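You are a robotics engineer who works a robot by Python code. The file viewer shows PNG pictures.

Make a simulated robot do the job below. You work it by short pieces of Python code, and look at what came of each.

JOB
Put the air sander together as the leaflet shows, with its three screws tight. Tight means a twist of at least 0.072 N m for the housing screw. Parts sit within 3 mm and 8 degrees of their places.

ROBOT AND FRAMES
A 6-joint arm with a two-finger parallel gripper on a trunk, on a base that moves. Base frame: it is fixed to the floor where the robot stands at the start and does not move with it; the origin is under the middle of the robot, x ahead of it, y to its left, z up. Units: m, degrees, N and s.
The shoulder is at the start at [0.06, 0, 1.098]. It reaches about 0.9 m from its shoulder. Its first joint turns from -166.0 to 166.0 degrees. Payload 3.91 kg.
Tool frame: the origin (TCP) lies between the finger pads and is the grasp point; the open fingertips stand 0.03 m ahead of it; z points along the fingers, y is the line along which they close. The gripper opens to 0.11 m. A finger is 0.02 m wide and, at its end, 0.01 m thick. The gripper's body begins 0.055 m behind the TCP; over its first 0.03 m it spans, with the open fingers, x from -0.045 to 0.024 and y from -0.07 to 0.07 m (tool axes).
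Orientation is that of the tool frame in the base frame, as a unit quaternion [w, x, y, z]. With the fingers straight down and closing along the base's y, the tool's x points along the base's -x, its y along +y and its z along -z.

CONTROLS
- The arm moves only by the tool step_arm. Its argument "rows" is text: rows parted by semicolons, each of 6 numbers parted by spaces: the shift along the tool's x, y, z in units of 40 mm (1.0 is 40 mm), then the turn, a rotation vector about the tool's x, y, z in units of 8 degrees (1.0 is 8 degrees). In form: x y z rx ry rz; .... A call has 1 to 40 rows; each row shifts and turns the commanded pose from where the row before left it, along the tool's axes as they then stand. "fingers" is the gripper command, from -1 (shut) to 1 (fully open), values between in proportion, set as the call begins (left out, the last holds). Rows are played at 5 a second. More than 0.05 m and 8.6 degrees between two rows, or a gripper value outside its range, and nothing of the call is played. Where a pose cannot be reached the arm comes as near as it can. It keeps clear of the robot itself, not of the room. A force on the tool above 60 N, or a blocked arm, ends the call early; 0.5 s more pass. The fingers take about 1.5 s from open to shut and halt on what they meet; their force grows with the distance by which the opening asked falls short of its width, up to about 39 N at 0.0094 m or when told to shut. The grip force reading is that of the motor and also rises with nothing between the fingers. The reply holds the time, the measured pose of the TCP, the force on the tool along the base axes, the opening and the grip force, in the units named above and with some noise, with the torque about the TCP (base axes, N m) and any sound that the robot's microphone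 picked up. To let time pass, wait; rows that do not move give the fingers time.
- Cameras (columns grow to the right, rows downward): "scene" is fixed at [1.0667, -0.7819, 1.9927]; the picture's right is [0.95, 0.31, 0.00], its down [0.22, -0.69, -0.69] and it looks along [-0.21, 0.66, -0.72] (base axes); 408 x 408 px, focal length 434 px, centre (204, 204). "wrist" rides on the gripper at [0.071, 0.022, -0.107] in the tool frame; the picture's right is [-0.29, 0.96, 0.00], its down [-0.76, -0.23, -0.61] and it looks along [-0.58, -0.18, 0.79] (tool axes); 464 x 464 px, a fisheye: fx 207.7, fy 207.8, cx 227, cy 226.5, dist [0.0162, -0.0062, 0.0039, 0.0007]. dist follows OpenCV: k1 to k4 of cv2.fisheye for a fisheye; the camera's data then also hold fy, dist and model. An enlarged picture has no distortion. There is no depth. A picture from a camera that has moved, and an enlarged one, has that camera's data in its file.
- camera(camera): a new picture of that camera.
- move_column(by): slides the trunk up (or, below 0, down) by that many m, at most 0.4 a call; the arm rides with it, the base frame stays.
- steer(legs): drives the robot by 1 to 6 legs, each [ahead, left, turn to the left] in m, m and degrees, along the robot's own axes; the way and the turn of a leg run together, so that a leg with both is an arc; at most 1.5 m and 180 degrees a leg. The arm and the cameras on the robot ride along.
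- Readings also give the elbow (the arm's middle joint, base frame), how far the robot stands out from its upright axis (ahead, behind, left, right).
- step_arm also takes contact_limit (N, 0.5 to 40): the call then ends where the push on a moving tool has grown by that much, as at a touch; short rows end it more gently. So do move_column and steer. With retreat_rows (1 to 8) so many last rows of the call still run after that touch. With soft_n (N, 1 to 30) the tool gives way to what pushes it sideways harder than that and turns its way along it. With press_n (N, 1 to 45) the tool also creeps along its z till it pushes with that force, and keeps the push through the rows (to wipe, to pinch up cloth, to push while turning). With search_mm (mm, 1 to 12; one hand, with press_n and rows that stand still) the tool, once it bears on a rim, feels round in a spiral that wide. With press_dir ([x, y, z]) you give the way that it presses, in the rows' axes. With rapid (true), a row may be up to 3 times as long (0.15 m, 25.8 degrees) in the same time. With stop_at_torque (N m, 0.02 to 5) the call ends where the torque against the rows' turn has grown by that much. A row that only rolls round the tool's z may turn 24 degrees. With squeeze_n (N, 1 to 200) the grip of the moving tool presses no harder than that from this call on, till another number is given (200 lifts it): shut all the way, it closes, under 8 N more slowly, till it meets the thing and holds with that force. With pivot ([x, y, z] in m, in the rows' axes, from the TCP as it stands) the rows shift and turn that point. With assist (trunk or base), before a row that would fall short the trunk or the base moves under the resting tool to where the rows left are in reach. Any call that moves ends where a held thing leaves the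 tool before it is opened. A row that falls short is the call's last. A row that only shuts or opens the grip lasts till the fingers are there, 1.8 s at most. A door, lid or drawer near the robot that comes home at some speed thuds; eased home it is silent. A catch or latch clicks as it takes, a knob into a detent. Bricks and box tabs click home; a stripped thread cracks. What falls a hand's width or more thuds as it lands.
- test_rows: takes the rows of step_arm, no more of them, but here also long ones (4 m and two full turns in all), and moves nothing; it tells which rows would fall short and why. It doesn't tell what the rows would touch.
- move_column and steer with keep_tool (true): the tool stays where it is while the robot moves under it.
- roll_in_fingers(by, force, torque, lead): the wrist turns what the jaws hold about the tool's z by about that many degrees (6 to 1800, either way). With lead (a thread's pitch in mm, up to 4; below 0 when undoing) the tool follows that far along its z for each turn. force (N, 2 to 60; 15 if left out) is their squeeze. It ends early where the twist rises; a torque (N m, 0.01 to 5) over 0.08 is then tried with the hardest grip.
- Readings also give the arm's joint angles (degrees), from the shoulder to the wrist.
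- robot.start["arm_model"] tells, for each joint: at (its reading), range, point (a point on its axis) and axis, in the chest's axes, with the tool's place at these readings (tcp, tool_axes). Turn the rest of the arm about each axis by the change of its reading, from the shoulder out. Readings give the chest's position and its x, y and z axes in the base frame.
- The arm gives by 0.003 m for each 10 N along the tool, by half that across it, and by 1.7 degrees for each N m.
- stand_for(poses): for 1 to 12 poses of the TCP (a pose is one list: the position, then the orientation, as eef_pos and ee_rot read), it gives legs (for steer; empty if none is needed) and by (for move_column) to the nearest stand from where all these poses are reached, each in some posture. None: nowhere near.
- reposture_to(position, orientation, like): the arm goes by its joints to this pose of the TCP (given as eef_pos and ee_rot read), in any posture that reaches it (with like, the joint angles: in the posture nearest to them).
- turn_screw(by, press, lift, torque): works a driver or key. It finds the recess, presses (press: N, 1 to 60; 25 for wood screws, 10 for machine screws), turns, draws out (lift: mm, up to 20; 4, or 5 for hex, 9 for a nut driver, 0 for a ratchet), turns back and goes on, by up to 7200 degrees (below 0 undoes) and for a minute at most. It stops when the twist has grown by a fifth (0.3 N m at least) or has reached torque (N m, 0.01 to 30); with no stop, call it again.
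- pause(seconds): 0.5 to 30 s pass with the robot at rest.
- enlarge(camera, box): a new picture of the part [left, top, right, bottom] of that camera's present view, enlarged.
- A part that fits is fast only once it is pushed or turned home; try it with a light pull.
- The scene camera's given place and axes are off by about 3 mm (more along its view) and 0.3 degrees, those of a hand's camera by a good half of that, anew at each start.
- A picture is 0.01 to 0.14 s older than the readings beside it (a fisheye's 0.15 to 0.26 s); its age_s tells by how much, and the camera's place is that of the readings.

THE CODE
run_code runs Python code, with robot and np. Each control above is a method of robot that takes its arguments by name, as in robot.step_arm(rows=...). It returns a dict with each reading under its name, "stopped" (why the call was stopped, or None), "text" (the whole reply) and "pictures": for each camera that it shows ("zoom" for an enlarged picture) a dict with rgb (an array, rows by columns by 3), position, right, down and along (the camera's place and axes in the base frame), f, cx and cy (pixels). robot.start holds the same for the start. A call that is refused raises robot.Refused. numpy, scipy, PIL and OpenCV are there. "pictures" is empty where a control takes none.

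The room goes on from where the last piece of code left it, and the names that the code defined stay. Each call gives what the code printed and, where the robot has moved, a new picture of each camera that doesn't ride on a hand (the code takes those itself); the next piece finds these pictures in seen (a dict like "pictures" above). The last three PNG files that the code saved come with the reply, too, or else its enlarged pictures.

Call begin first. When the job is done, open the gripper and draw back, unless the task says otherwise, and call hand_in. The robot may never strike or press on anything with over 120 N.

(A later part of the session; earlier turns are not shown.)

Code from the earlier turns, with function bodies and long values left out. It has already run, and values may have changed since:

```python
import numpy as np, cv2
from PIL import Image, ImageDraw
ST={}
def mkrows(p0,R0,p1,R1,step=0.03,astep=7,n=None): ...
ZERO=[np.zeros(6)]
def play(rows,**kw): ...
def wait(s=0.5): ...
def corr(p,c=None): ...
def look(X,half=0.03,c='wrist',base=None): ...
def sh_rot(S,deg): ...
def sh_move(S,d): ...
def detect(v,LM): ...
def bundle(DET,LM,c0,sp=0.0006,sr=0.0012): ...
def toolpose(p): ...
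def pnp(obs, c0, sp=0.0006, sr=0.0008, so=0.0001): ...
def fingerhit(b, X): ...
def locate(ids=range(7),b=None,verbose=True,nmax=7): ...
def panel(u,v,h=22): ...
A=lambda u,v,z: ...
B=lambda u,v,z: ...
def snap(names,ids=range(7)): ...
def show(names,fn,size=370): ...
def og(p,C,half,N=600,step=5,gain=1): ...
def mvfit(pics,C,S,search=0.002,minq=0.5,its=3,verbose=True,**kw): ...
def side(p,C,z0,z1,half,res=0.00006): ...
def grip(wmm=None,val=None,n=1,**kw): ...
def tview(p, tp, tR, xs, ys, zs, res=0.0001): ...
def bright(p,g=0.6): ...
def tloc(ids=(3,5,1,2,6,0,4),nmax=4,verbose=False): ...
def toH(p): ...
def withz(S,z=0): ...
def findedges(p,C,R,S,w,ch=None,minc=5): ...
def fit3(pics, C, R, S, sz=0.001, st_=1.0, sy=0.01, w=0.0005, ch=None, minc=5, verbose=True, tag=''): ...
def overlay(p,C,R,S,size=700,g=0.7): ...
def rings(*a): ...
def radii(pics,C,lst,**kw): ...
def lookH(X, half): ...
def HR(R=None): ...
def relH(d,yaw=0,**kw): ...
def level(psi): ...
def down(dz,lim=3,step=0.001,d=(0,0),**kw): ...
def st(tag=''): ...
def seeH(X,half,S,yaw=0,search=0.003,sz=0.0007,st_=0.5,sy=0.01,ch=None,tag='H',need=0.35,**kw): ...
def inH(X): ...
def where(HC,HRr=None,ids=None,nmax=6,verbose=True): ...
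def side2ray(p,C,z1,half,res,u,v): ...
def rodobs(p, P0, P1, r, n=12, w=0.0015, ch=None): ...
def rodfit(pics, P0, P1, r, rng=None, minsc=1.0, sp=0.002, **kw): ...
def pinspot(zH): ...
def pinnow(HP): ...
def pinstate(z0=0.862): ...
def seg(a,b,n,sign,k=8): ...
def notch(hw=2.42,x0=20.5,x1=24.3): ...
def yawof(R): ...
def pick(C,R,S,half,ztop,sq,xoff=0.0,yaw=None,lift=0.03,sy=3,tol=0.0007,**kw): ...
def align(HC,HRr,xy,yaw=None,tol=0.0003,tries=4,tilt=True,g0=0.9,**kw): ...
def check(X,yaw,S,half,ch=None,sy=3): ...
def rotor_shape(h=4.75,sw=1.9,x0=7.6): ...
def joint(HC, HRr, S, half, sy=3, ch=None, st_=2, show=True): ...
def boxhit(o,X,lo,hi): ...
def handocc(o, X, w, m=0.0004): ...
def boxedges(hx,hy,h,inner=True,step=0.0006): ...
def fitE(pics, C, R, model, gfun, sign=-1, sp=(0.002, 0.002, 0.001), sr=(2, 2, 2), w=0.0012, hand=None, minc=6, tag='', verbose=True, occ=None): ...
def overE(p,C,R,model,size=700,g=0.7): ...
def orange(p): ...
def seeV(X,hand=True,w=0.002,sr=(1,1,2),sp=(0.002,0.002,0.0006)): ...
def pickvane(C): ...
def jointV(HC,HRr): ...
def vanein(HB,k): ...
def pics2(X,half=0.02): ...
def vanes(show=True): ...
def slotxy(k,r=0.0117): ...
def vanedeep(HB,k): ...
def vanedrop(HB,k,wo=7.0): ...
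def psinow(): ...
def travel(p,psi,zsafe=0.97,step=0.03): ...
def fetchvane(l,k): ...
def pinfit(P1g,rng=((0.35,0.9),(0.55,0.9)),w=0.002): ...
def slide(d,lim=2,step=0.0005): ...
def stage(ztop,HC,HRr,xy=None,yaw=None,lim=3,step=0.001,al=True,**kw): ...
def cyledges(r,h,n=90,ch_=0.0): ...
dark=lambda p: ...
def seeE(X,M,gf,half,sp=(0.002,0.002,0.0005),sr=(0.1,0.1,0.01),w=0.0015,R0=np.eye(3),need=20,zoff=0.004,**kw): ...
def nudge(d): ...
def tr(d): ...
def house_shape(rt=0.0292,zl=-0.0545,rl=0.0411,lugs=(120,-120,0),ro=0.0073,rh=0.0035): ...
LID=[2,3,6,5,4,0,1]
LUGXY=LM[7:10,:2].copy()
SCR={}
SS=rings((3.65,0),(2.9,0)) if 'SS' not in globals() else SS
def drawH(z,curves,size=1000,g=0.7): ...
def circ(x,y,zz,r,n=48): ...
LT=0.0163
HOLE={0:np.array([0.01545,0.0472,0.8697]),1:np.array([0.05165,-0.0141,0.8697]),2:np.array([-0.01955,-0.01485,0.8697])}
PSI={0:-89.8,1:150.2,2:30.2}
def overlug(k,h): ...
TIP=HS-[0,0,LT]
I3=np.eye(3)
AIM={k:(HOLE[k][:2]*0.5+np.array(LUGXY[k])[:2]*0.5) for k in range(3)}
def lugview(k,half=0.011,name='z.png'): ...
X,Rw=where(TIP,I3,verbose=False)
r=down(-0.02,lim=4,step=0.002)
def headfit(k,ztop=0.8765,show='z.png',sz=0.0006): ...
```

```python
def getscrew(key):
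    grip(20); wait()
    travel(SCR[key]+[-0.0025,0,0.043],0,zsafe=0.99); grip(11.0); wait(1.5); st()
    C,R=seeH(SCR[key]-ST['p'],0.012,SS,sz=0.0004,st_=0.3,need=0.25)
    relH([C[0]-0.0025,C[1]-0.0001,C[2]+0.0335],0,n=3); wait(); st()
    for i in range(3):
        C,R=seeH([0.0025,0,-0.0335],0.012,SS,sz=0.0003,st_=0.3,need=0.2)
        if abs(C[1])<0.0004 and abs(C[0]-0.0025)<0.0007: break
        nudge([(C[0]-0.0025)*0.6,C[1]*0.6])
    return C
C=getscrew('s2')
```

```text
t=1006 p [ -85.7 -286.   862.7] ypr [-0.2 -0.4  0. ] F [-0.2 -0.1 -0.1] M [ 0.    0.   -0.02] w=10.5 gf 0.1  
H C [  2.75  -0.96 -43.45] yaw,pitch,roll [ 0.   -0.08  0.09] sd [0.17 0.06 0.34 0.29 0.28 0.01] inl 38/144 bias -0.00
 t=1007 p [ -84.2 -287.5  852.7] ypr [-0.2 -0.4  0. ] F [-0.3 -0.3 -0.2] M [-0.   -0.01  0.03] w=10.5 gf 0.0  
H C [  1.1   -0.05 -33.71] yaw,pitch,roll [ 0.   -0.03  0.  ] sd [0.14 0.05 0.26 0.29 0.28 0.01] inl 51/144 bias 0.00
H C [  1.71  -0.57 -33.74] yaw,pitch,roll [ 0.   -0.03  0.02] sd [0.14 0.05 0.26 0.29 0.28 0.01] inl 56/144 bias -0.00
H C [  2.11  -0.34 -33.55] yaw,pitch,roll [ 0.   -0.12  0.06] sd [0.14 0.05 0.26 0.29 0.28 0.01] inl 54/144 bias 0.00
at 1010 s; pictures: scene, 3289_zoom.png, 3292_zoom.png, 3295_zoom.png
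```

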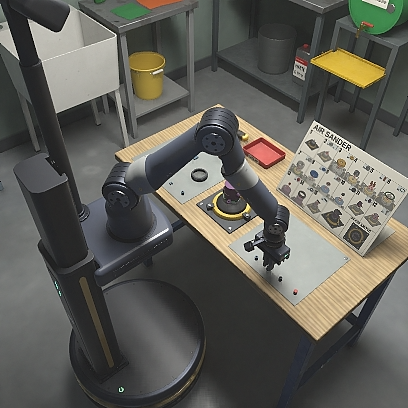

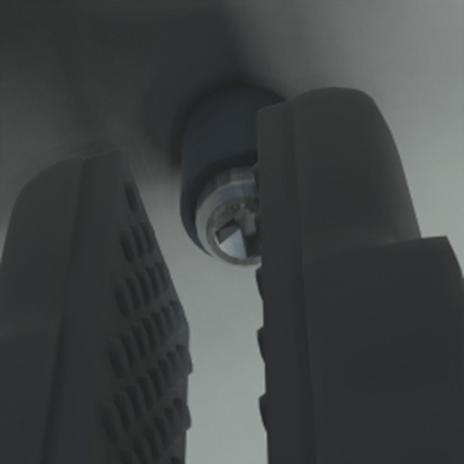

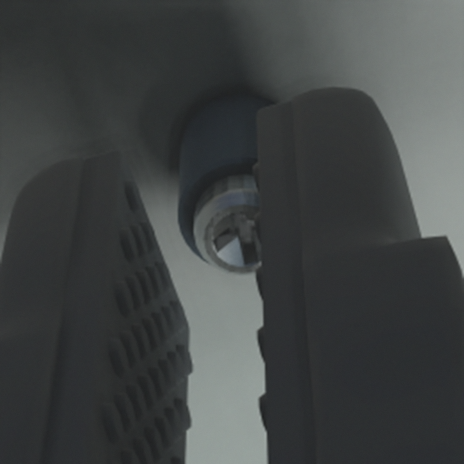

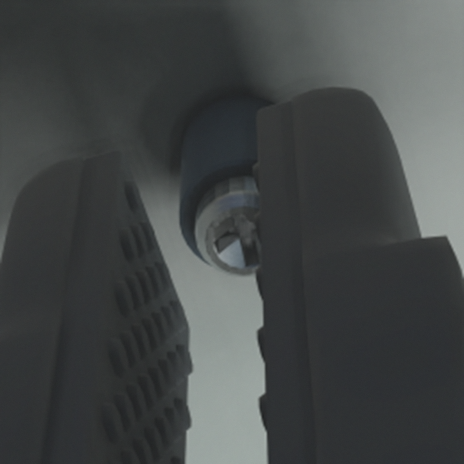

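```python
def takescrew():
    for i in range(3):
        r=down(max(ST['p'][2]-0.8455,0.0015),lim=2,step=0.0004); s=r['stopped']; wait(); st(str(s)[:20])
        if ST['p'][2]<0.8479: break
    C,R=seeH([0.0025,0,-0.028],0.012,SS,sz=0.0006,st_=0.3,need=0.15)
    if ST['p'][2]>0.8479: return None
    grip(val=-1,squeeze_n=14); wait(0.8); st()
    if not 0.007<ST['r']['grip_width']<0.0095: return None
    r=down(-0.022,lim=5,step=0.002); wait(); st(str(r['stopped'])[:30])
    r=down(-0.03,lim=5,step=0.005); wait(1); st()
    return C
def showheld(x0,y0=0.0,z0=-28.0):
    z=toH(lookH(np.array([0.0025,0,-0.034]),0.009))
    im=drawH(z,[(circ(x0,y0,z0,3.65),'red'),(circ(x0,y0,z0,2.9),'red'),(circ(x0,y0,z0-4.3,4.55),'lime'),(circ(x0,y0,z0-15.2,2.45),'cyan')],size=1856)
    im.crop((600,550,1200,1300)).resize((800,1000),Image.LANCZOS).save('z.png')
C=takescrew()
if C is not None: showheld(C[0]*1000)
```

```text
stopped in row 8: th t=1013 p [ -85.6 -288.1  850. ] ypr [-0.2 -0.4  0. ] F [-0.1 -0.  -0.2] M [ 0.02 -0.01  0.05] w=10.8 gf 0.1  
stopped in row 4: th t=1015 p [ -85.8 -288.1  850. ] ypr [-0.2 -0.4  0. ] F [-0.2  0.1  1.1] M [ 0.06  0.02 -0.01] w=10.9 gf 0.1  
stopped in row 4: th t=1017 p [ -86.  -287.9  849.9] ypr [-0.2 -0.4  0. ] F [ 0.5 -0.1  1.2] M [ 0.   -0.04  0.  ] w=11.0 gf 0.0  
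H C [ -0.     0.69 -28.58] yaw,pitch,roll [-0.    0.02  0.02] sd [0.23 0.08 0.43 0.29 0.28 0.01] inl 43/144 bias 0.00
at 1017 s; pictures: scene, 3303_zoom.png
```

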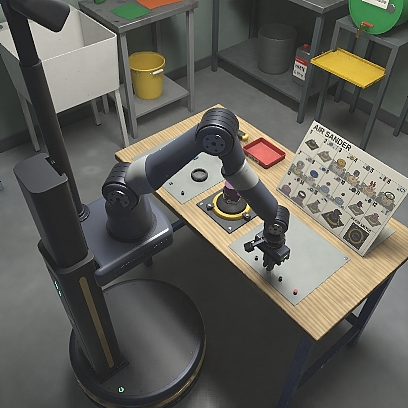

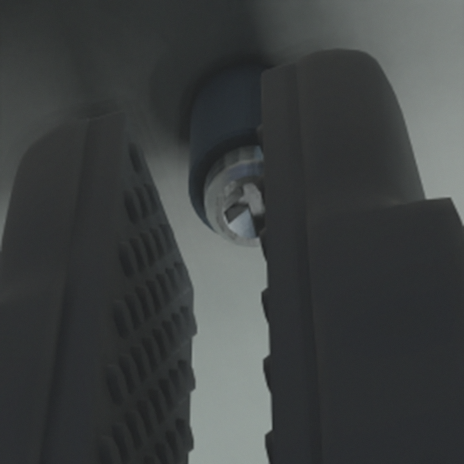

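```python
nudge([-0.0006,0.0005,0.001]); st()
C,R=seeH([0.002,0,-0.032],0.012,SS,sz=0.0003,st_=0.3,need=0.15)
C=takescrew()
if C is not None: showheld(C[0]*1000)
```

```text
t=1018 p [ -87.  -287.   852.3] ypr [-0.2 -0.4  0. ] F [ 0.3  0.5 -0.1] M [-0.01 -0.01  0.01] w=11.0 gf 0.0  
H C [  1.85  -0.17 -32.26] yaw,pitch,roll [-0.    0.05  0.15] sd [0.15 0.05 0.27 0.29 0.28 0.01] inl 46/144 bias -0.00
stopped in row 5: th t=1020 p [ -86.8 -287.9  851.2] ypr [-0.2 -0.4  0. ] F [ 0.2  0.4 -0.4] M [ 0.01 -0.03  0.01] w=11.0 gf 0.1  
stopped in row 3: th t=1022 p [ -87.3 -287.7  850.7] ypr [-0.2 -0.4  0. ] F [ 0.4 -0.3  1.5] M [ 0.02 -0.01 -0.01] w=11.0 gf 0.1  
stopped in row 5: th t=1024 p [ -87.8 -285.8  851.7] ypr [-0.2 -0.4  0. ] F [-0.1  0.4  0. ] M [ 0.04 -0.04  0.  ] w=11.0 gf 0.1  
H C [ -0.12   0.1  -28.38] yaw,pitch,roll [-0.   -0.   -0.07] sd [0.21 0.07 0.39 0.29 0.28 0.01] inl 57/144 bias -0.00
at 1024 s; pictures: scene, 3307_zoom.png, 3314_zoom.png
```

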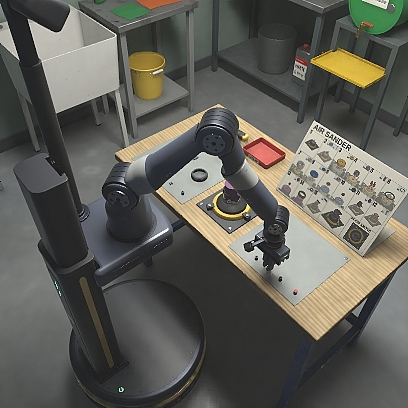

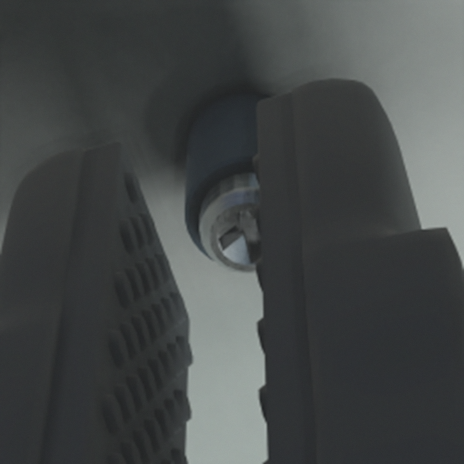

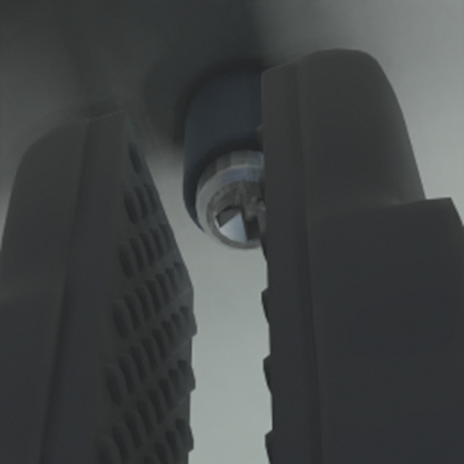

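```python
def takescrew():
    grip(16); wait(1.2); st()
    C,R=seeH([0.002,0,0.8194-ST['p'][2]],0.012,SS,sz=0.0003,st_=0.3,need=0.15)
    relH([(C[0]-0.0025)*0.7,C[1]*0.7,0.8487-ST['p'][2]],0,n=3,contact_limit=4); wait(); st()
    grip(11.2); wait(1.5); st()
    for i in range(2):
        r=down(max(ST['p'][2]-0.8452,0.0015),lim=2,step=0.0004); s=r['stopped']; wait(); st(str(s)[:20])
        if ST['p'][2]<0.8476: break
    C,R=seeH([0.0025,0,-0.028],0.012,SS,sz=0.0004,st_=0.3,need=0.15)
    if not 0.8455<ST['p'][2]<0.8482: return None
    grip(val=-1,squeeze_n=14); wait(0.8); st()
    if not 0.007<ST['r']['grip_width']<0.0095: return None
    r=down(-0.022,lim=5,step=0.002); wait(); st(str(r['stopped'])[:30])
    r=down(-0.03,lim=5,step=0.005); wait(1); st()
    return C
C=takescrew()
if C is not None: showheld(C[0]*1000)
```

```text
t=1026 p [ -87.7 -286.   851.7] ypr [-0.3 -0.4 -0.1] F [-0.1  0.2 -0.2] M [0.01 0.01 0.02] w=15.9 gf 0.0  
H C [  3.78   1.02 -32.23] yaw,pitch,roll [-0.   -0.02 -0.07] sd [0.13 0.04 0.24 0.27 0.26 0.01] inl 115/144 bias 0.00
 t=1027 p [ -85.6 -287.2  847.3] ypr [-0.3 -0.4 -0.1] F [-0.1  0.3  0.3] M [0.02 0.01 0.01] w=15.9 gf 0.0  
 t=1029 p [ -86.5 -286.3  848.3] ypr [-0.3 -0.3 -0. ] F [ 0.2 -0.   0.2] M [-0.01  0.    0.01] w=12.6 gf 0.0  
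stopped in row 7: th t=1032 p [ -85.7 -285.2  846.8] ypr [-0.3 -0.1  0.2] F [-1.5  1.5 -0.1] M [ 0.04  0.04 -0.02] w=12.2 gf 3.0  
H C [  3.49  -0.33 -27.75] yaw,pitch,roll [-0.   -0.05 -0.11] sd [0.16 0.05 0.28 0.27 0.26 0.01] inl 112/144 bias 0.00
 t=1033 p [ -85.6 -285.3  846.8] ypr [-0.3  0.1  0.3] F [-1.5  1.9  0. ] M [-0.04 -0.   -0.01] w=12.1 gf 15.4
at 1033 s; pictures: scene, 3318_zoom.png, 3325_zoom.png
```

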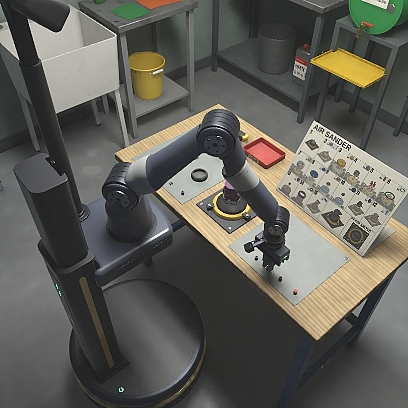

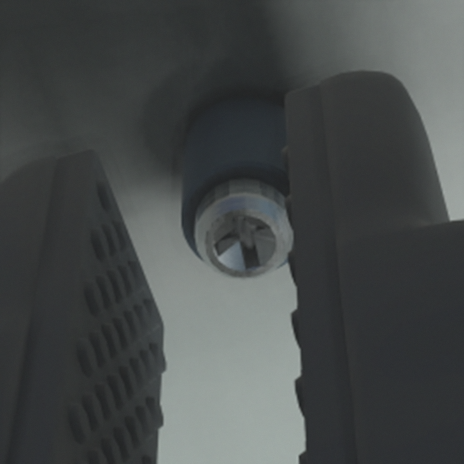

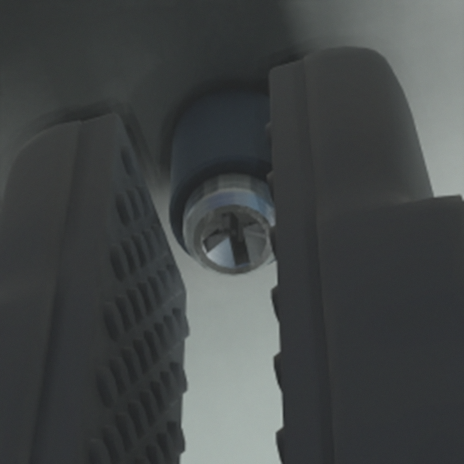

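```python
grip(16); wait(1.2); st()
R_=ST['R']; play(mkrows(np.zeros(3),R_,np.array([0.0005,0,0.003]),R_,n=2)+mkrows(np.zeros(3),R_,np.array([0,0,-0.0018]),R_,n=3)+ZERO); wait(); st()
C,R=seeH([0.003,0,-0.0287],0.012,SS,sz=0.0004,st_=0.3,need=0.15)
grip(val=-1,squeeze_n=14); wait(1.0); st()
z=lookH(np.array([0.0025,0,-0.029]),0.012); Image.fromarray(bright(z,0.7)['rgb']).resize((700,700),Image.LANCZOS).save('z.png')
```

```text
t=1035 p [ -86.  -285.7  846.8] ypr [-0.2 -0.5 -0. ] F [0.2 0.2 0.3] M [ 0.01 -0.01 -0.01] w=15.9 gf 0.2  
 t=1036 p [ -85.5 -285.6  847.9] ypr [-0.2 -0.5 -0. ] F [ 0.1 -0.2  0. ] M [0.   0.01 0.01] w=15.9 gf 0.0  
H C [  2.89   0.71 -28.98] yaw,pitch,roll [ 0.    0.19 -0.04] sd [0.16 0.05 0.28 0.27 0.26 0.01] inl 118/144 bias 0.00
 t=1038 p [ -85.2 -286.4  847.9] ypr [-0.2 -0.4  0. ] F [ 0.6 -0.3  1.4] M [-0.01 -0.03  0.01] w=8.0 gf 15.0
at 1039 s; pictures: scene, z.png
```

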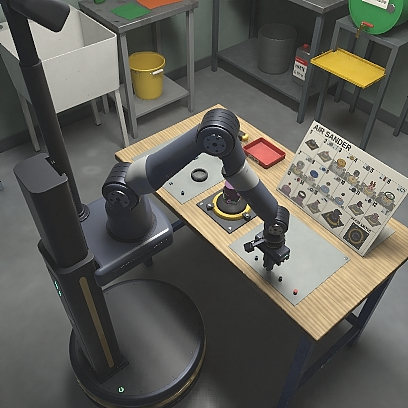

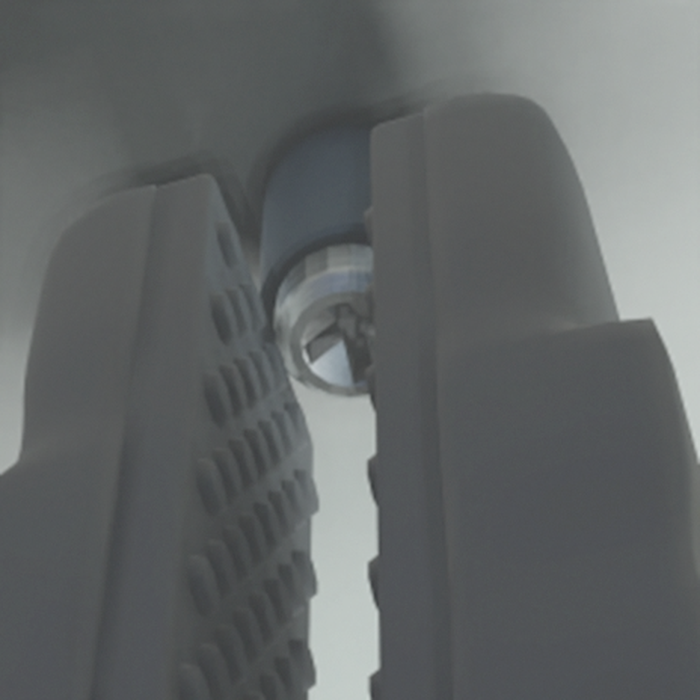

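```python
r=down(-0.022,lim=5,step=0.002); wait(); st(str(r['stopped'])[:30])
r=down(-0.03,lim=5,step=0.005); wait(1); st()
showheld(2.6,0.0,-28.9)
```

```text
None t=1042 p [ -86.2 -287.1  868.7] ypr [-0.2 -0.3  0.1] F [-0.   0.4 -0.6] M [ 0.01  0.03 -0.02] w=8.0 gf 15.1  
 t=1044 p [ -85.1 -285.7  900.1] ypr [-0.2 -0.3  0.1] F [-0.1 -0.1  0. ] M [ 0.   -0.02  0.03] w=8.0 gf 15.1
at 1044 s; pictures: scene, z.png
```

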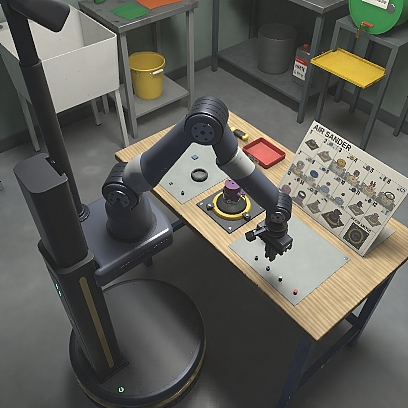

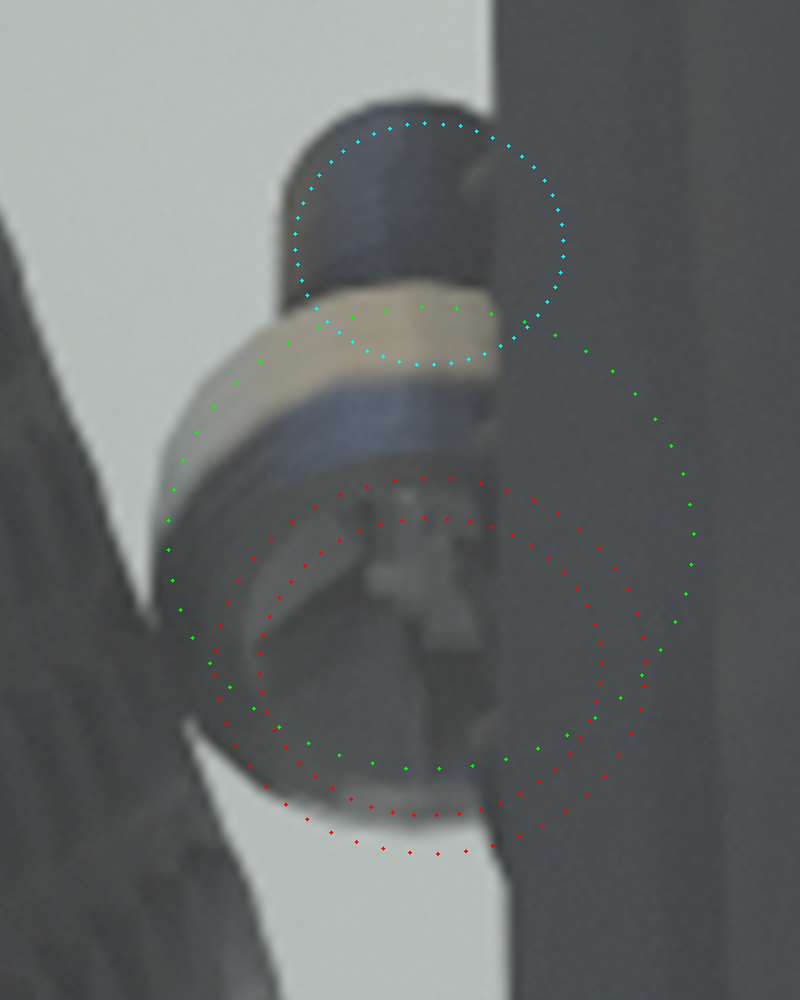

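```python
HS=np.array([0.00203,-0.00008,-0.0289]); TIP=HS-[0,0,LT]
k=1
travel(overlug(k,0.075),PSI[k],zsafe=0.99); wait(); st()
tloc(LID,6,True)
ok=stage(0.8697+0.012,TIP,I3,xy=AIM[k],lim=4,step=0.004,tilt=False,tol=0.0005)
z=lugview(k)
```

```text
t=1053 p [ 53.8 -16.4 989.2] ypr [150.4  -0.2   0.2] F [ 0.2  0.6 -0.2] M [ 0.03 -0.01  0.02] w=8.0 gf 14.4  
locate [3, 5, 4, 0, 1] res mrad [0.01 0.03 0.02 0.05 0.05] tcp [ 52.38 -15.17 990.02] ypr [150.55  -0.16   0.22]
  part [ 50.78 -13.93 944.82] ypr [150.56  -0.16   0.22] err [ 0.9  -0.53]
  part [ 52.09 -14.17 944.11] ypr [150.56  -0.12   0.22] err [-0.42 -0.3 ]
  part [ 52.12 -14.35 943.51] ypr [150.56  -0.16   0.19] err [-0.45 -0.12]
 t=1060 p [ 54.1 -16.8 926. ] ypr [150.4  -0.2   0.2] F [ 0.4 -0.  -0.3] M [-0.01  0.02  0.01] w=8.0 gf 14.9  
  now [ 51.83 -14.06 880.87] [150.55  -0.15   0.22]
at 1060 s; pictures: scene, z.png
```

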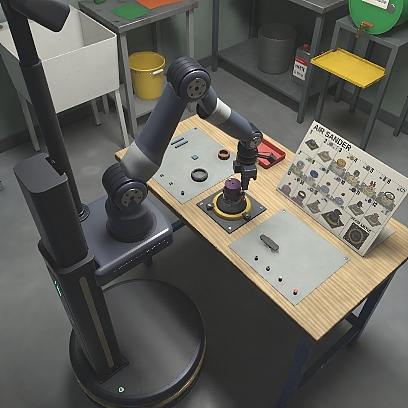

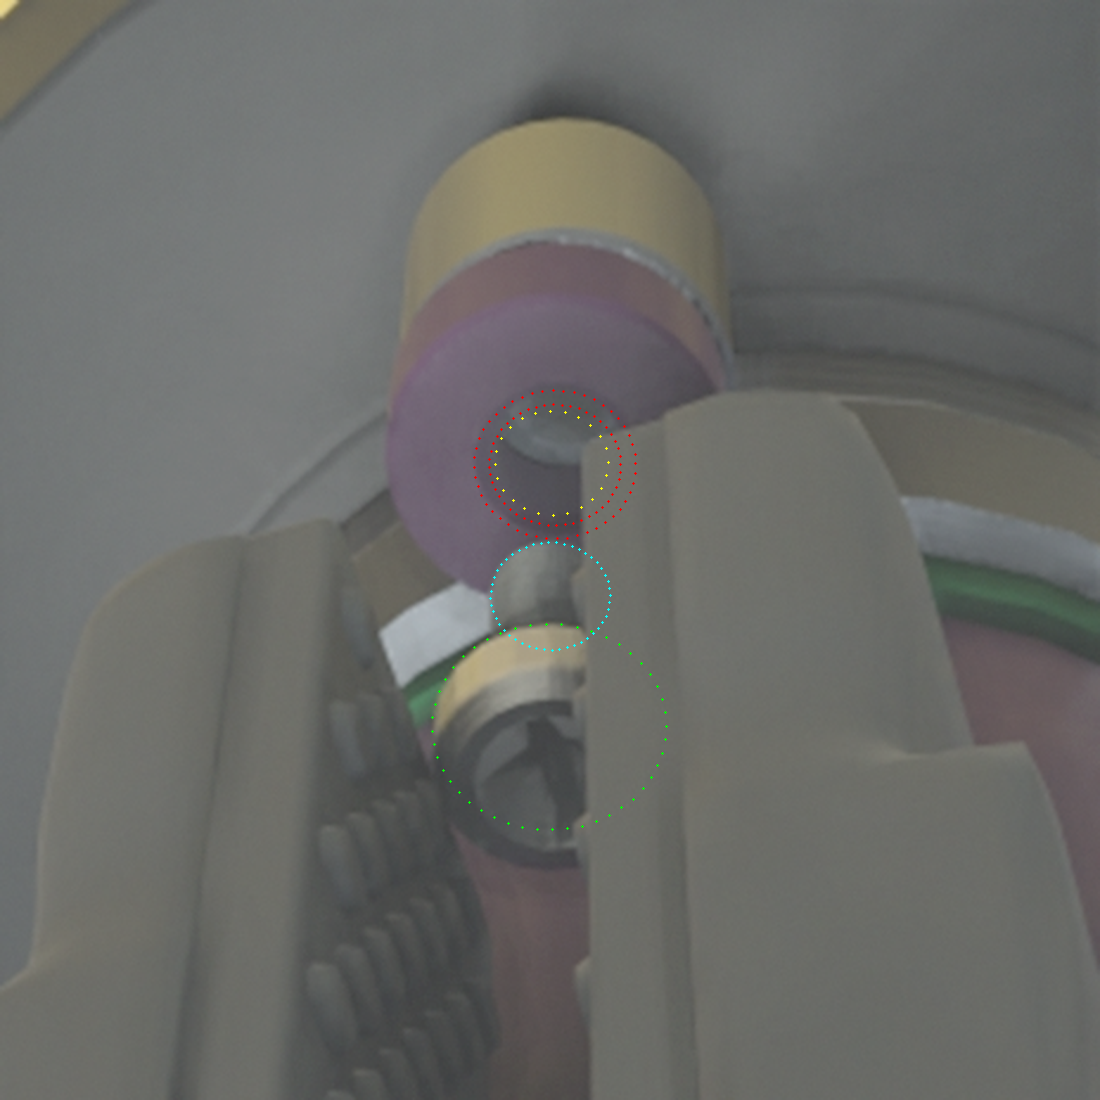

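```python
def insert(k):
    X,Rw=where(TIP,I3,verbose=False); e=AIM[k]-X[:2]
    r=down(X[2]-0.8725,lim=3,step=0.0015,d=tuple(e*0.6)); wait(); st(str(r['stopped'])[:20])
    X,Rw=where(TIP,I3,verbose=False); print(X*1000)
    if np.linalg.norm(X[:2]-AIM[k])>0.0007: align(TIP,I3,AIM[k],tilt=False,g0=0.6,tol=0.0005)
    ok=stage(0.8660,TIP,I3,lim=2.5,step=0.0005,al=False)
    if not ok: return False
    X,Rw=align(TIP,I3,LUGXY[k],tilt=False,g0=0.6,tol=0.00035)
    ok=stage(0.8595,TIP,I3,lim=2.5,step=0.0004,al=False)
    r=down(0.0016,lim=3,step=0.0003); print(str(r['stopped'])[:30]); wait(); st()
    X,Rw=where(TIP,I3,verbose=False); print(X*1000)
    return True
ok=insert(1); z=lugview(1)
```

```text
None t=1062 p [ 55.5 -16.  917.9] ypr [150.4  -0.2   0.2] F [ 0.2  0.1 -0. ] M [0.04 0.   0.  ] w=8.0 gf 14.7  
[ 52.515  -14.1914 873.0163]
  part [ 52.52 -14.19 873.02] ypr [150.55  -0.14   0.26] err [-0.84 -0.28]
  part [ 51.01 -14.05 872.59] ypr [150.55  -0.16   0.23] err [ 0.66 -0.42]
  part [ 51.11 -14.41 872.58] ypr [150.55  -0.16   0.23] err [ 0.56 -0.06]
  part [ 51.95 -14.78 872.54] ypr [150.55  -0.14   0.25] err [-0.28  0.31]
 t=1071 p [ 52.9 -17.  911.7] ypr [150.4  -0.2   0.2] F [ 0.2 -0.1  0. ] M [ 0.03 -0.01 -0.02] w=8.0 gf 14.3  
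  now [ 51.48 -14.89 864.99] [150.54  -0.14   0.24]
  part [ 51.48 -14.89 864.99] ypr [150.54  -0.14   0.24] err [0.21 0.06]
stopped in row 14: t=1075 p [ 53.9 -17.5 905.3] ypr [150.4  -0.1   0.2] F [-1.4  1.8 -0.9] M [-0.01  0.03 -0.01] w=8.1 gf 15.1  
  now [ 51.73 -14.59 859.84] [150.54  -0.06   0.31]
stopped in row 5: the force on
 t=1077 p [ 54.  -17.4 905.3] ypr [150.4  -0.1   0.2] F [-0.6  1.4  2.1] M [-0.01  0.05  0.01] w=8.1 gf 15.2  
[ 51.7598 -14.5897 859.8224]
at 1077 s; pictures: scene, z.png
```

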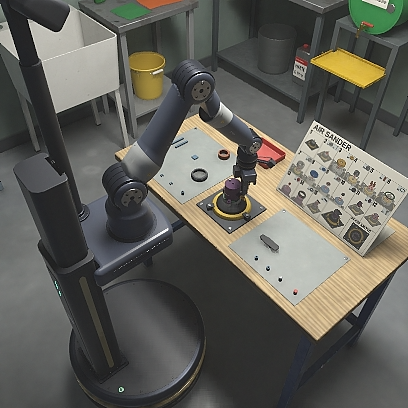

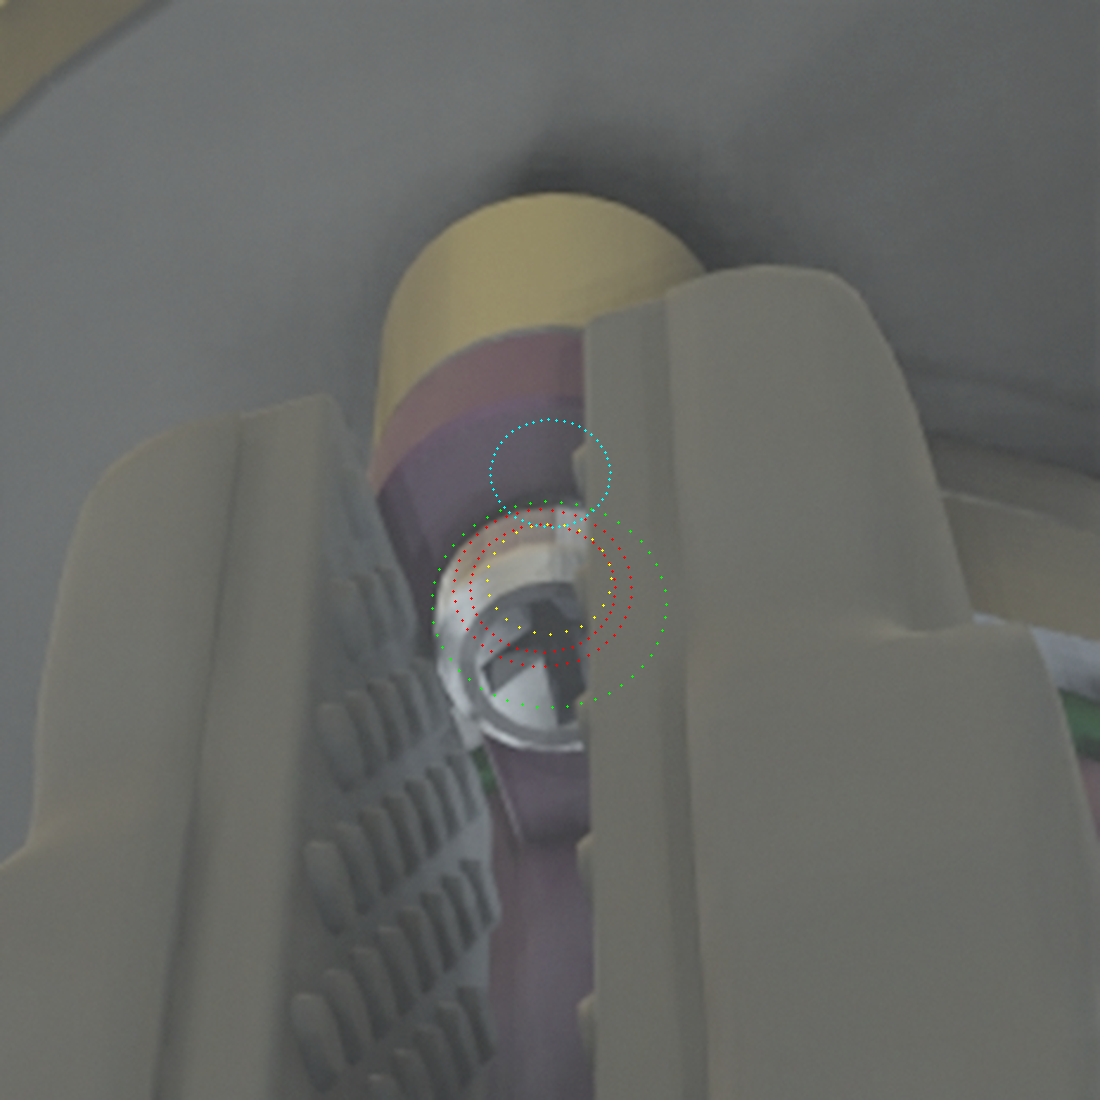

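```python
grip(15); wait(1.2); st()
r=down(-0.02,lim=4,step=0.002); wait(); st(str(r['stopped'])[:20])
tloc(LID,6,True)
C,z=headfit(1,show='h.png')
travel(SCR['s3']+[-0.0025,0,0.043],0,zsafe=0.99); wait(1); st()
C,R=seeH(SCR['s3']-ST['p'],0.012,SS,sz=0.0004,st_=0.3,need=0.25)
relH([C[0]-0.0025,C[1]-0.0001,C[2]+0.0315],0,n=3); wait(); st()
C,R=seeH([0.0025,0,-0.0315],0.012,SS,sz=0.0003,st_=0.3,need=0.2)
z=lookH(np.array([0.0025,0,-0.029]),0.012); Image.fromarray(bright(z,0.7)['rgb']).resize((700,700),Image.LANCZOS).save('z.png')
```

```text
t=1079 p [ 54.3 -17.1 905.3] ypr [150.4   0.    0.2] F [ 0.2 -0.1 -0.1] M [ 0.   -0.02  0.01] w=15.2 gf 0.0  
None t=1082 p [ 54.9 -15.9 926.6] ypr [150.4   0.    0.2] F [0.1 0.  0.1] M [0.02 0.   0.02] w=15.2 gf 0.0  
locate [3, 5, 4, 0, 1] res mrad [0.04 0.1  0.02 0.03 0.06] tcp [ 53.99 -15.71 925.76] ypr [150.56  -0.02   0.25]
head1 C [ 51.4  -14.57 875.95] yaw,pitch,roll [ 0.    0.19 -0.15] sd [0.15 0.16 0.42 0.64 0.64 0.01] inl 120/144 bias -0.00
 t=1092 p [ -84.1 -339.4  861.6] ypr [-0.1 -0.2 -0.3] F [-0.2 -0.2 -0.2] M [ 0.02 -0.02 -0.02] w=15.2 gf 0.1  
H C [  1.33  -0.78 -42.62] yaw,pitch,roll [-0.    0.18  0.05] sd [0.15 0.05 0.29 0.28 0.26 0.01] inl 116/144 bias 0.00
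 t=1094 p [ -84.7 -340.4  850.4] ypr [-0.1 -0.1 -0.2] F [0.  0.1 0. ] M [0.02 0.01 0.01] w=15.2 gf 0.1  
H C [  2.9    0.4  -31.52] yaw,pitch,roll [ 0.    0.08 -0.02] sd [0.13 0.04 0.24 0.27 0.25 0.01] inl 116/144 bias 0.00
at 1094 s; pictures: scene, h.png, z.png
```

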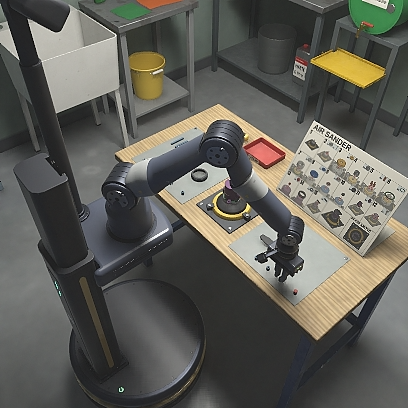

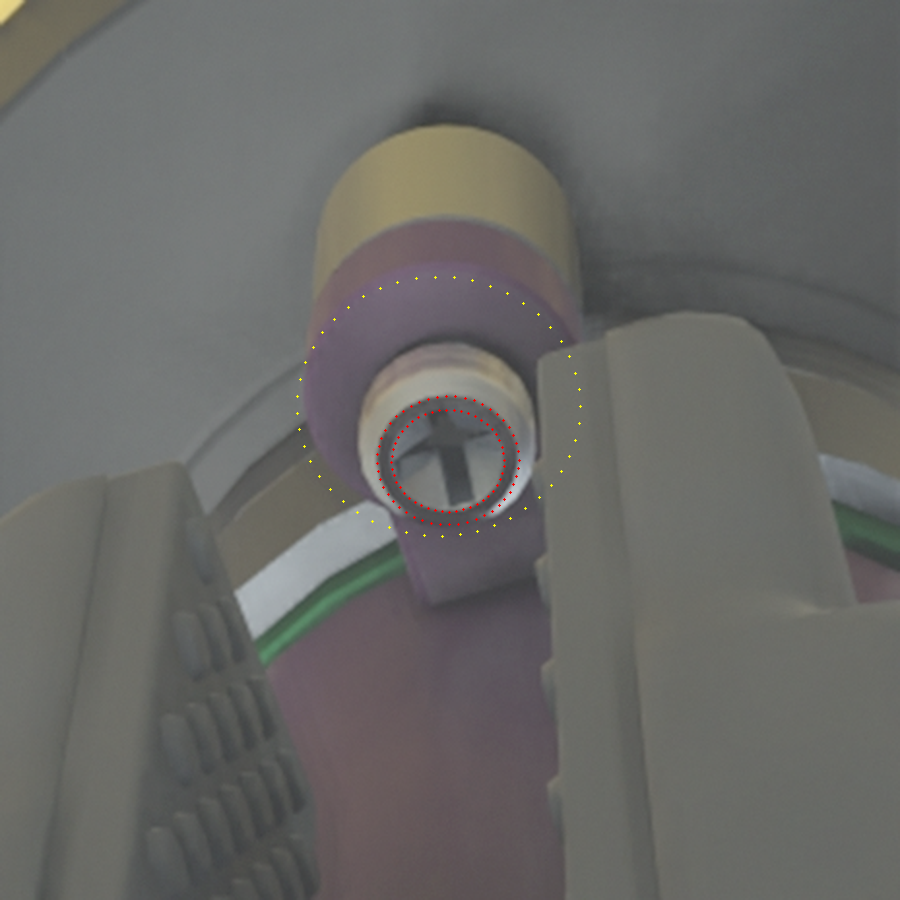

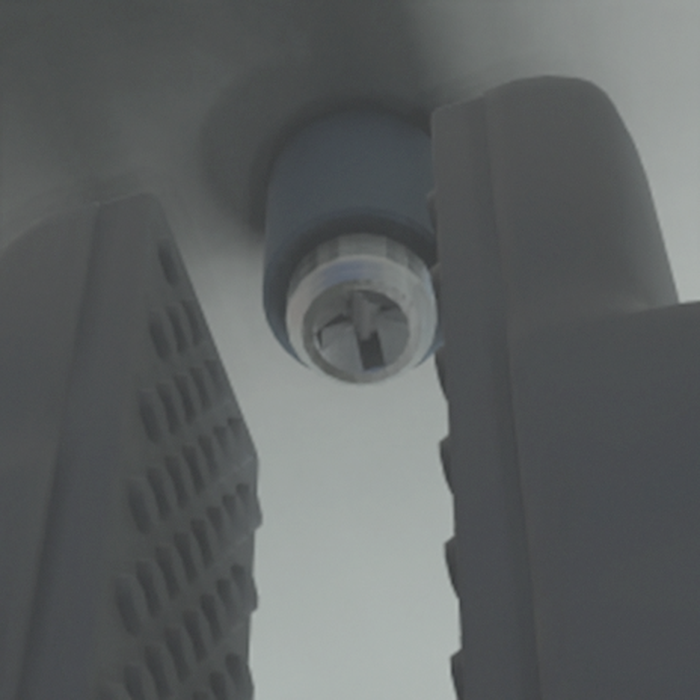

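```python
relH([0.0002,0.0002,-0.0026],0,n=3); wait(); st()
C,R=seeH([0.0027,0,-0.0289],0.012,SS,sz=0.0003,st_=0.3,need=0.2)
grip(val=-1,squeeze_n=14); wait(1.0); st()
if 0.007<ST['r']['grip_width']<0.0095:
    r=down(-0.022,lim=5,step=0.002); wait(); st(str(r['stopped'])[:30])
    r=down(-0.03,lim=5,step=0.005); wait(1); st()
    showheld(C[0]*1000,0.0,C[2]*1000)
```

```text
t=1095 p [ -84.9 -341.   847. ] ypr [-0.1 -0.2 -0.3] F [-0.   0.1  0.2] M [-0.    0.02 -0.02] w=15.2 gf 0.0  
H C [  3.03   0.78 -28.8 ] yaw,pitch,roll [ 0.    0.   -0.07] sd [0.13 0.04 0.23 0.27 0.25 0.01] inl 121/144 bias -0.00
 t=1097 p [ -84.7 -340.9  847. ] ypr [-0.1 -0.  -0.2] F [0.2 0.2 0.1] M [-0.01 -0.04 -0.02] w=7.9 gf 21.2  
None t=1100 p [ -85.4 -340.9  869.9] ypr [-0.1 -0.  -0.2] F [0. 0. 0.] M [ 0.01 -0.02 -0.03] w=7.9 gf 21.5  
 t=1103 p [ -84.7 -341.2  900.5] ypr [-0.1 -0.  -0.2] F [0.  0.  0.1] M [-0.01  0.   -0.04] w=7.9 gf 21.4
at 1103 s; pictures: scene, z.png
```

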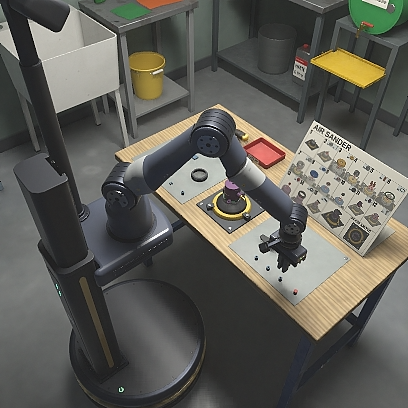

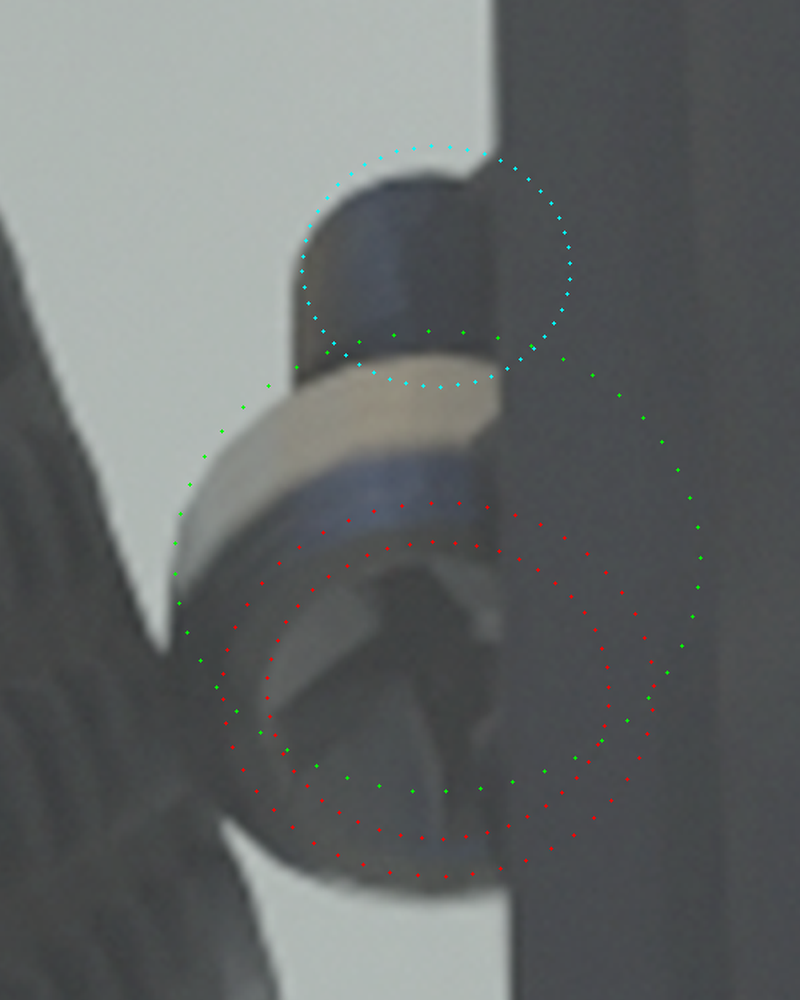

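```python
HS=np.array([0.00315,-0.00013,-0.0282]); TIP=HS-[0,0,LT]
k=2
travel(overlug(k,0.075),PSI[k],zsafe=0.99); wait(); st()
tloc(LID,6,True)
ok=stage(0.8697+0.012,TIP,I3,xy=AIM[k],lim=4,step=0.004,tilt=False,tol=0.0005)
z=lugview(k)
```

```text
t=1109 p [-21.3 -18.5 988.1] ypr [30.1  0.  -0.1] F [-0.  -0.4 -0. ] M [ 0.03 -0.01  0.  ] w=7.9 gf 21.1  
locate [2, 3, 6, 5, 0, 1] res mrad [0.05 0.06 0.06 0.01 0.09 0.02] tcp [-21.85 -15.73 988.49] ypr [30.26 -0.02 -0.15]
  part [-19.05 -14.37 943.99] ypr [30.26 -0.02 -0.15] err [-0.47 -0.61]
  part [-18.84 -15.02 943.64] ypr [30.27 -0.06 -0.14] err [-0.68  0.04]
  part [-20.07 -15.38 944.01] ypr [30.26 -0.06 -0.16] err [0.55 0.4 ]
  part [-18.98 -14.96 943.36] ypr [30.27 -0.03 -0.13] err [-0.54 -0.02]
 t=1117 p [-21.9 -16.1 925.6] ypr [30.1  0.1 -0.2] F [-0.2 -0.5  0.2] M [ 0.   -0.02  0.  ] w=7.9 gf 21.4  
  now [-19.56 -14.41 880.35] [30.27 -0.01 -0.13]
at 1117 s; pictures: scene, z.png
```

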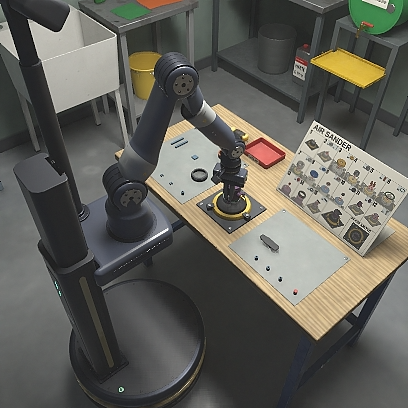

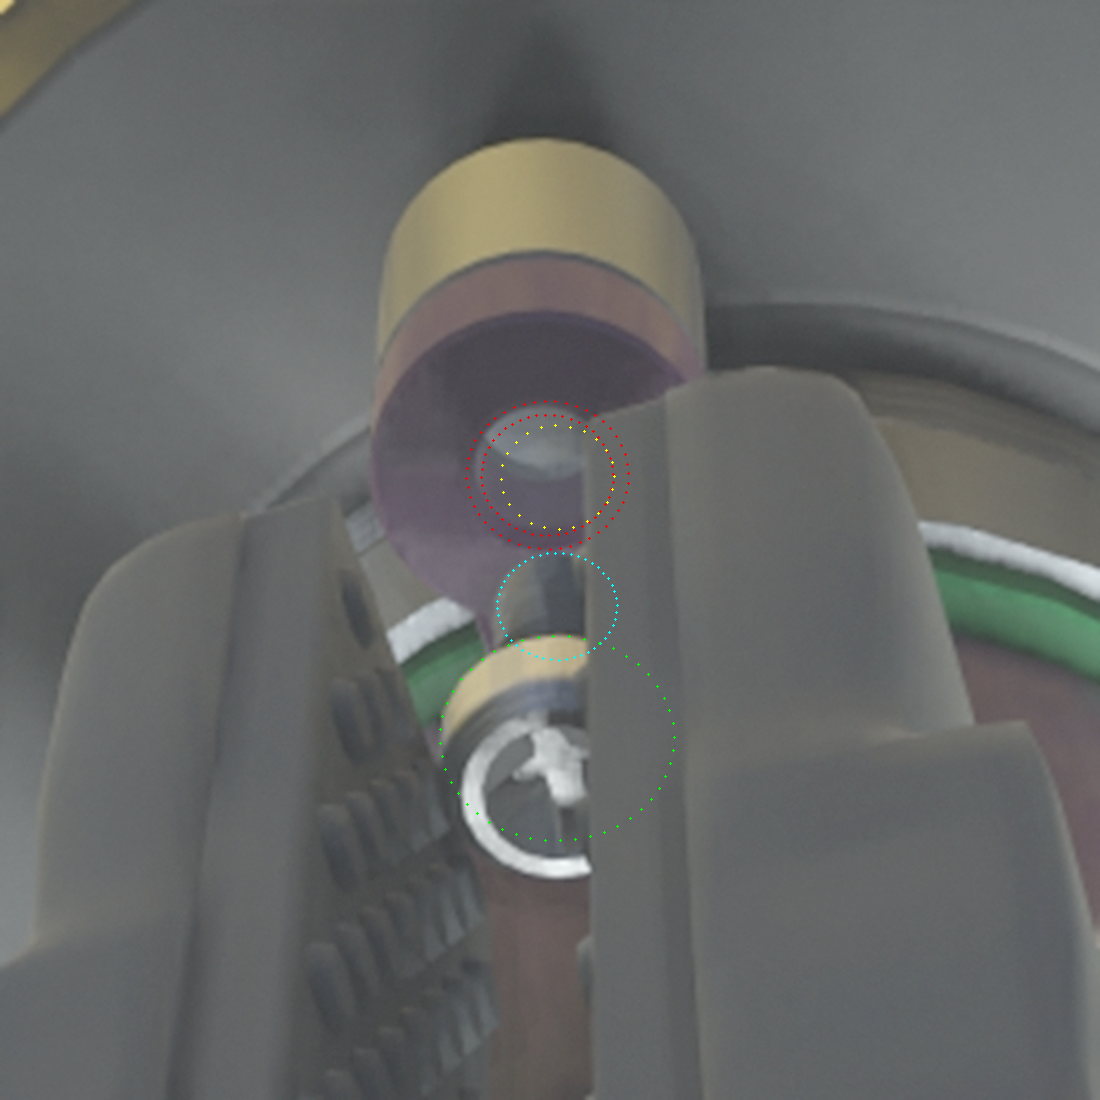

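```python
ok=insert(2); z=lugview(2)
```

```text
None t=1119 p [-21.  -17.7 918.5] ypr [30.1  0.  -0.1] F [-0.3 -0.1  0.1] M [-0.02 -0.   -0.01] w=7.9 gf 20.4  
[-18.9928 -15.002  873.4337]
 t=1123 p [-21.3 -17.4 910.1] ypr [30.1  0.  -0.1] F [ 0.2 -0.3 -0.5] M [-0.03 -0.02 -0.02] w=7.9 gf 21.1  
  now [-18.82 -14.78 865.46] [30.26 -0.02 -0.15]
  part [-18.82 -14.78 865.46] ypr [30.26 -0.02 -0.15] err [-0.66 -0.33]
  part [-19.65 -14.73 866.01] ypr [30.27  0.03 -0.14] err [ 0.16 -0.37]
  part [-19.22 -15.47 865.52] ypr [30.26  0.01 -0.15] err [-0.26  0.36]
  part [-19.45 -15.05 865.46] ypr [30.26 -0.02 -0.14] err [-0.03 -0.06]
stopped in row 14: t=1132 p [-21.2 -17.9 904.2] ypr [30.1 -0.2 -0.2] F [ 2.8 -0.6 -1.5] M [ 0.04 -0.06 -0.01] w=7.9 gf 21.0  
  now [-18.86 -15.16 859.69] [30.26 -0.18 -0.12]
stopped in row 4: the force on
 t=1133 p [-21.2 -17.9 904.2] ypr [30.1 -0.2 -0.3] F [ 1.2 -2.4  1.4] M [-0.03 -0.02 -0.06] w=7.9 gf 21.1  
[-18.872  -15.1729 859.6712]
at 1133 s; pictures: scene, z.png
```

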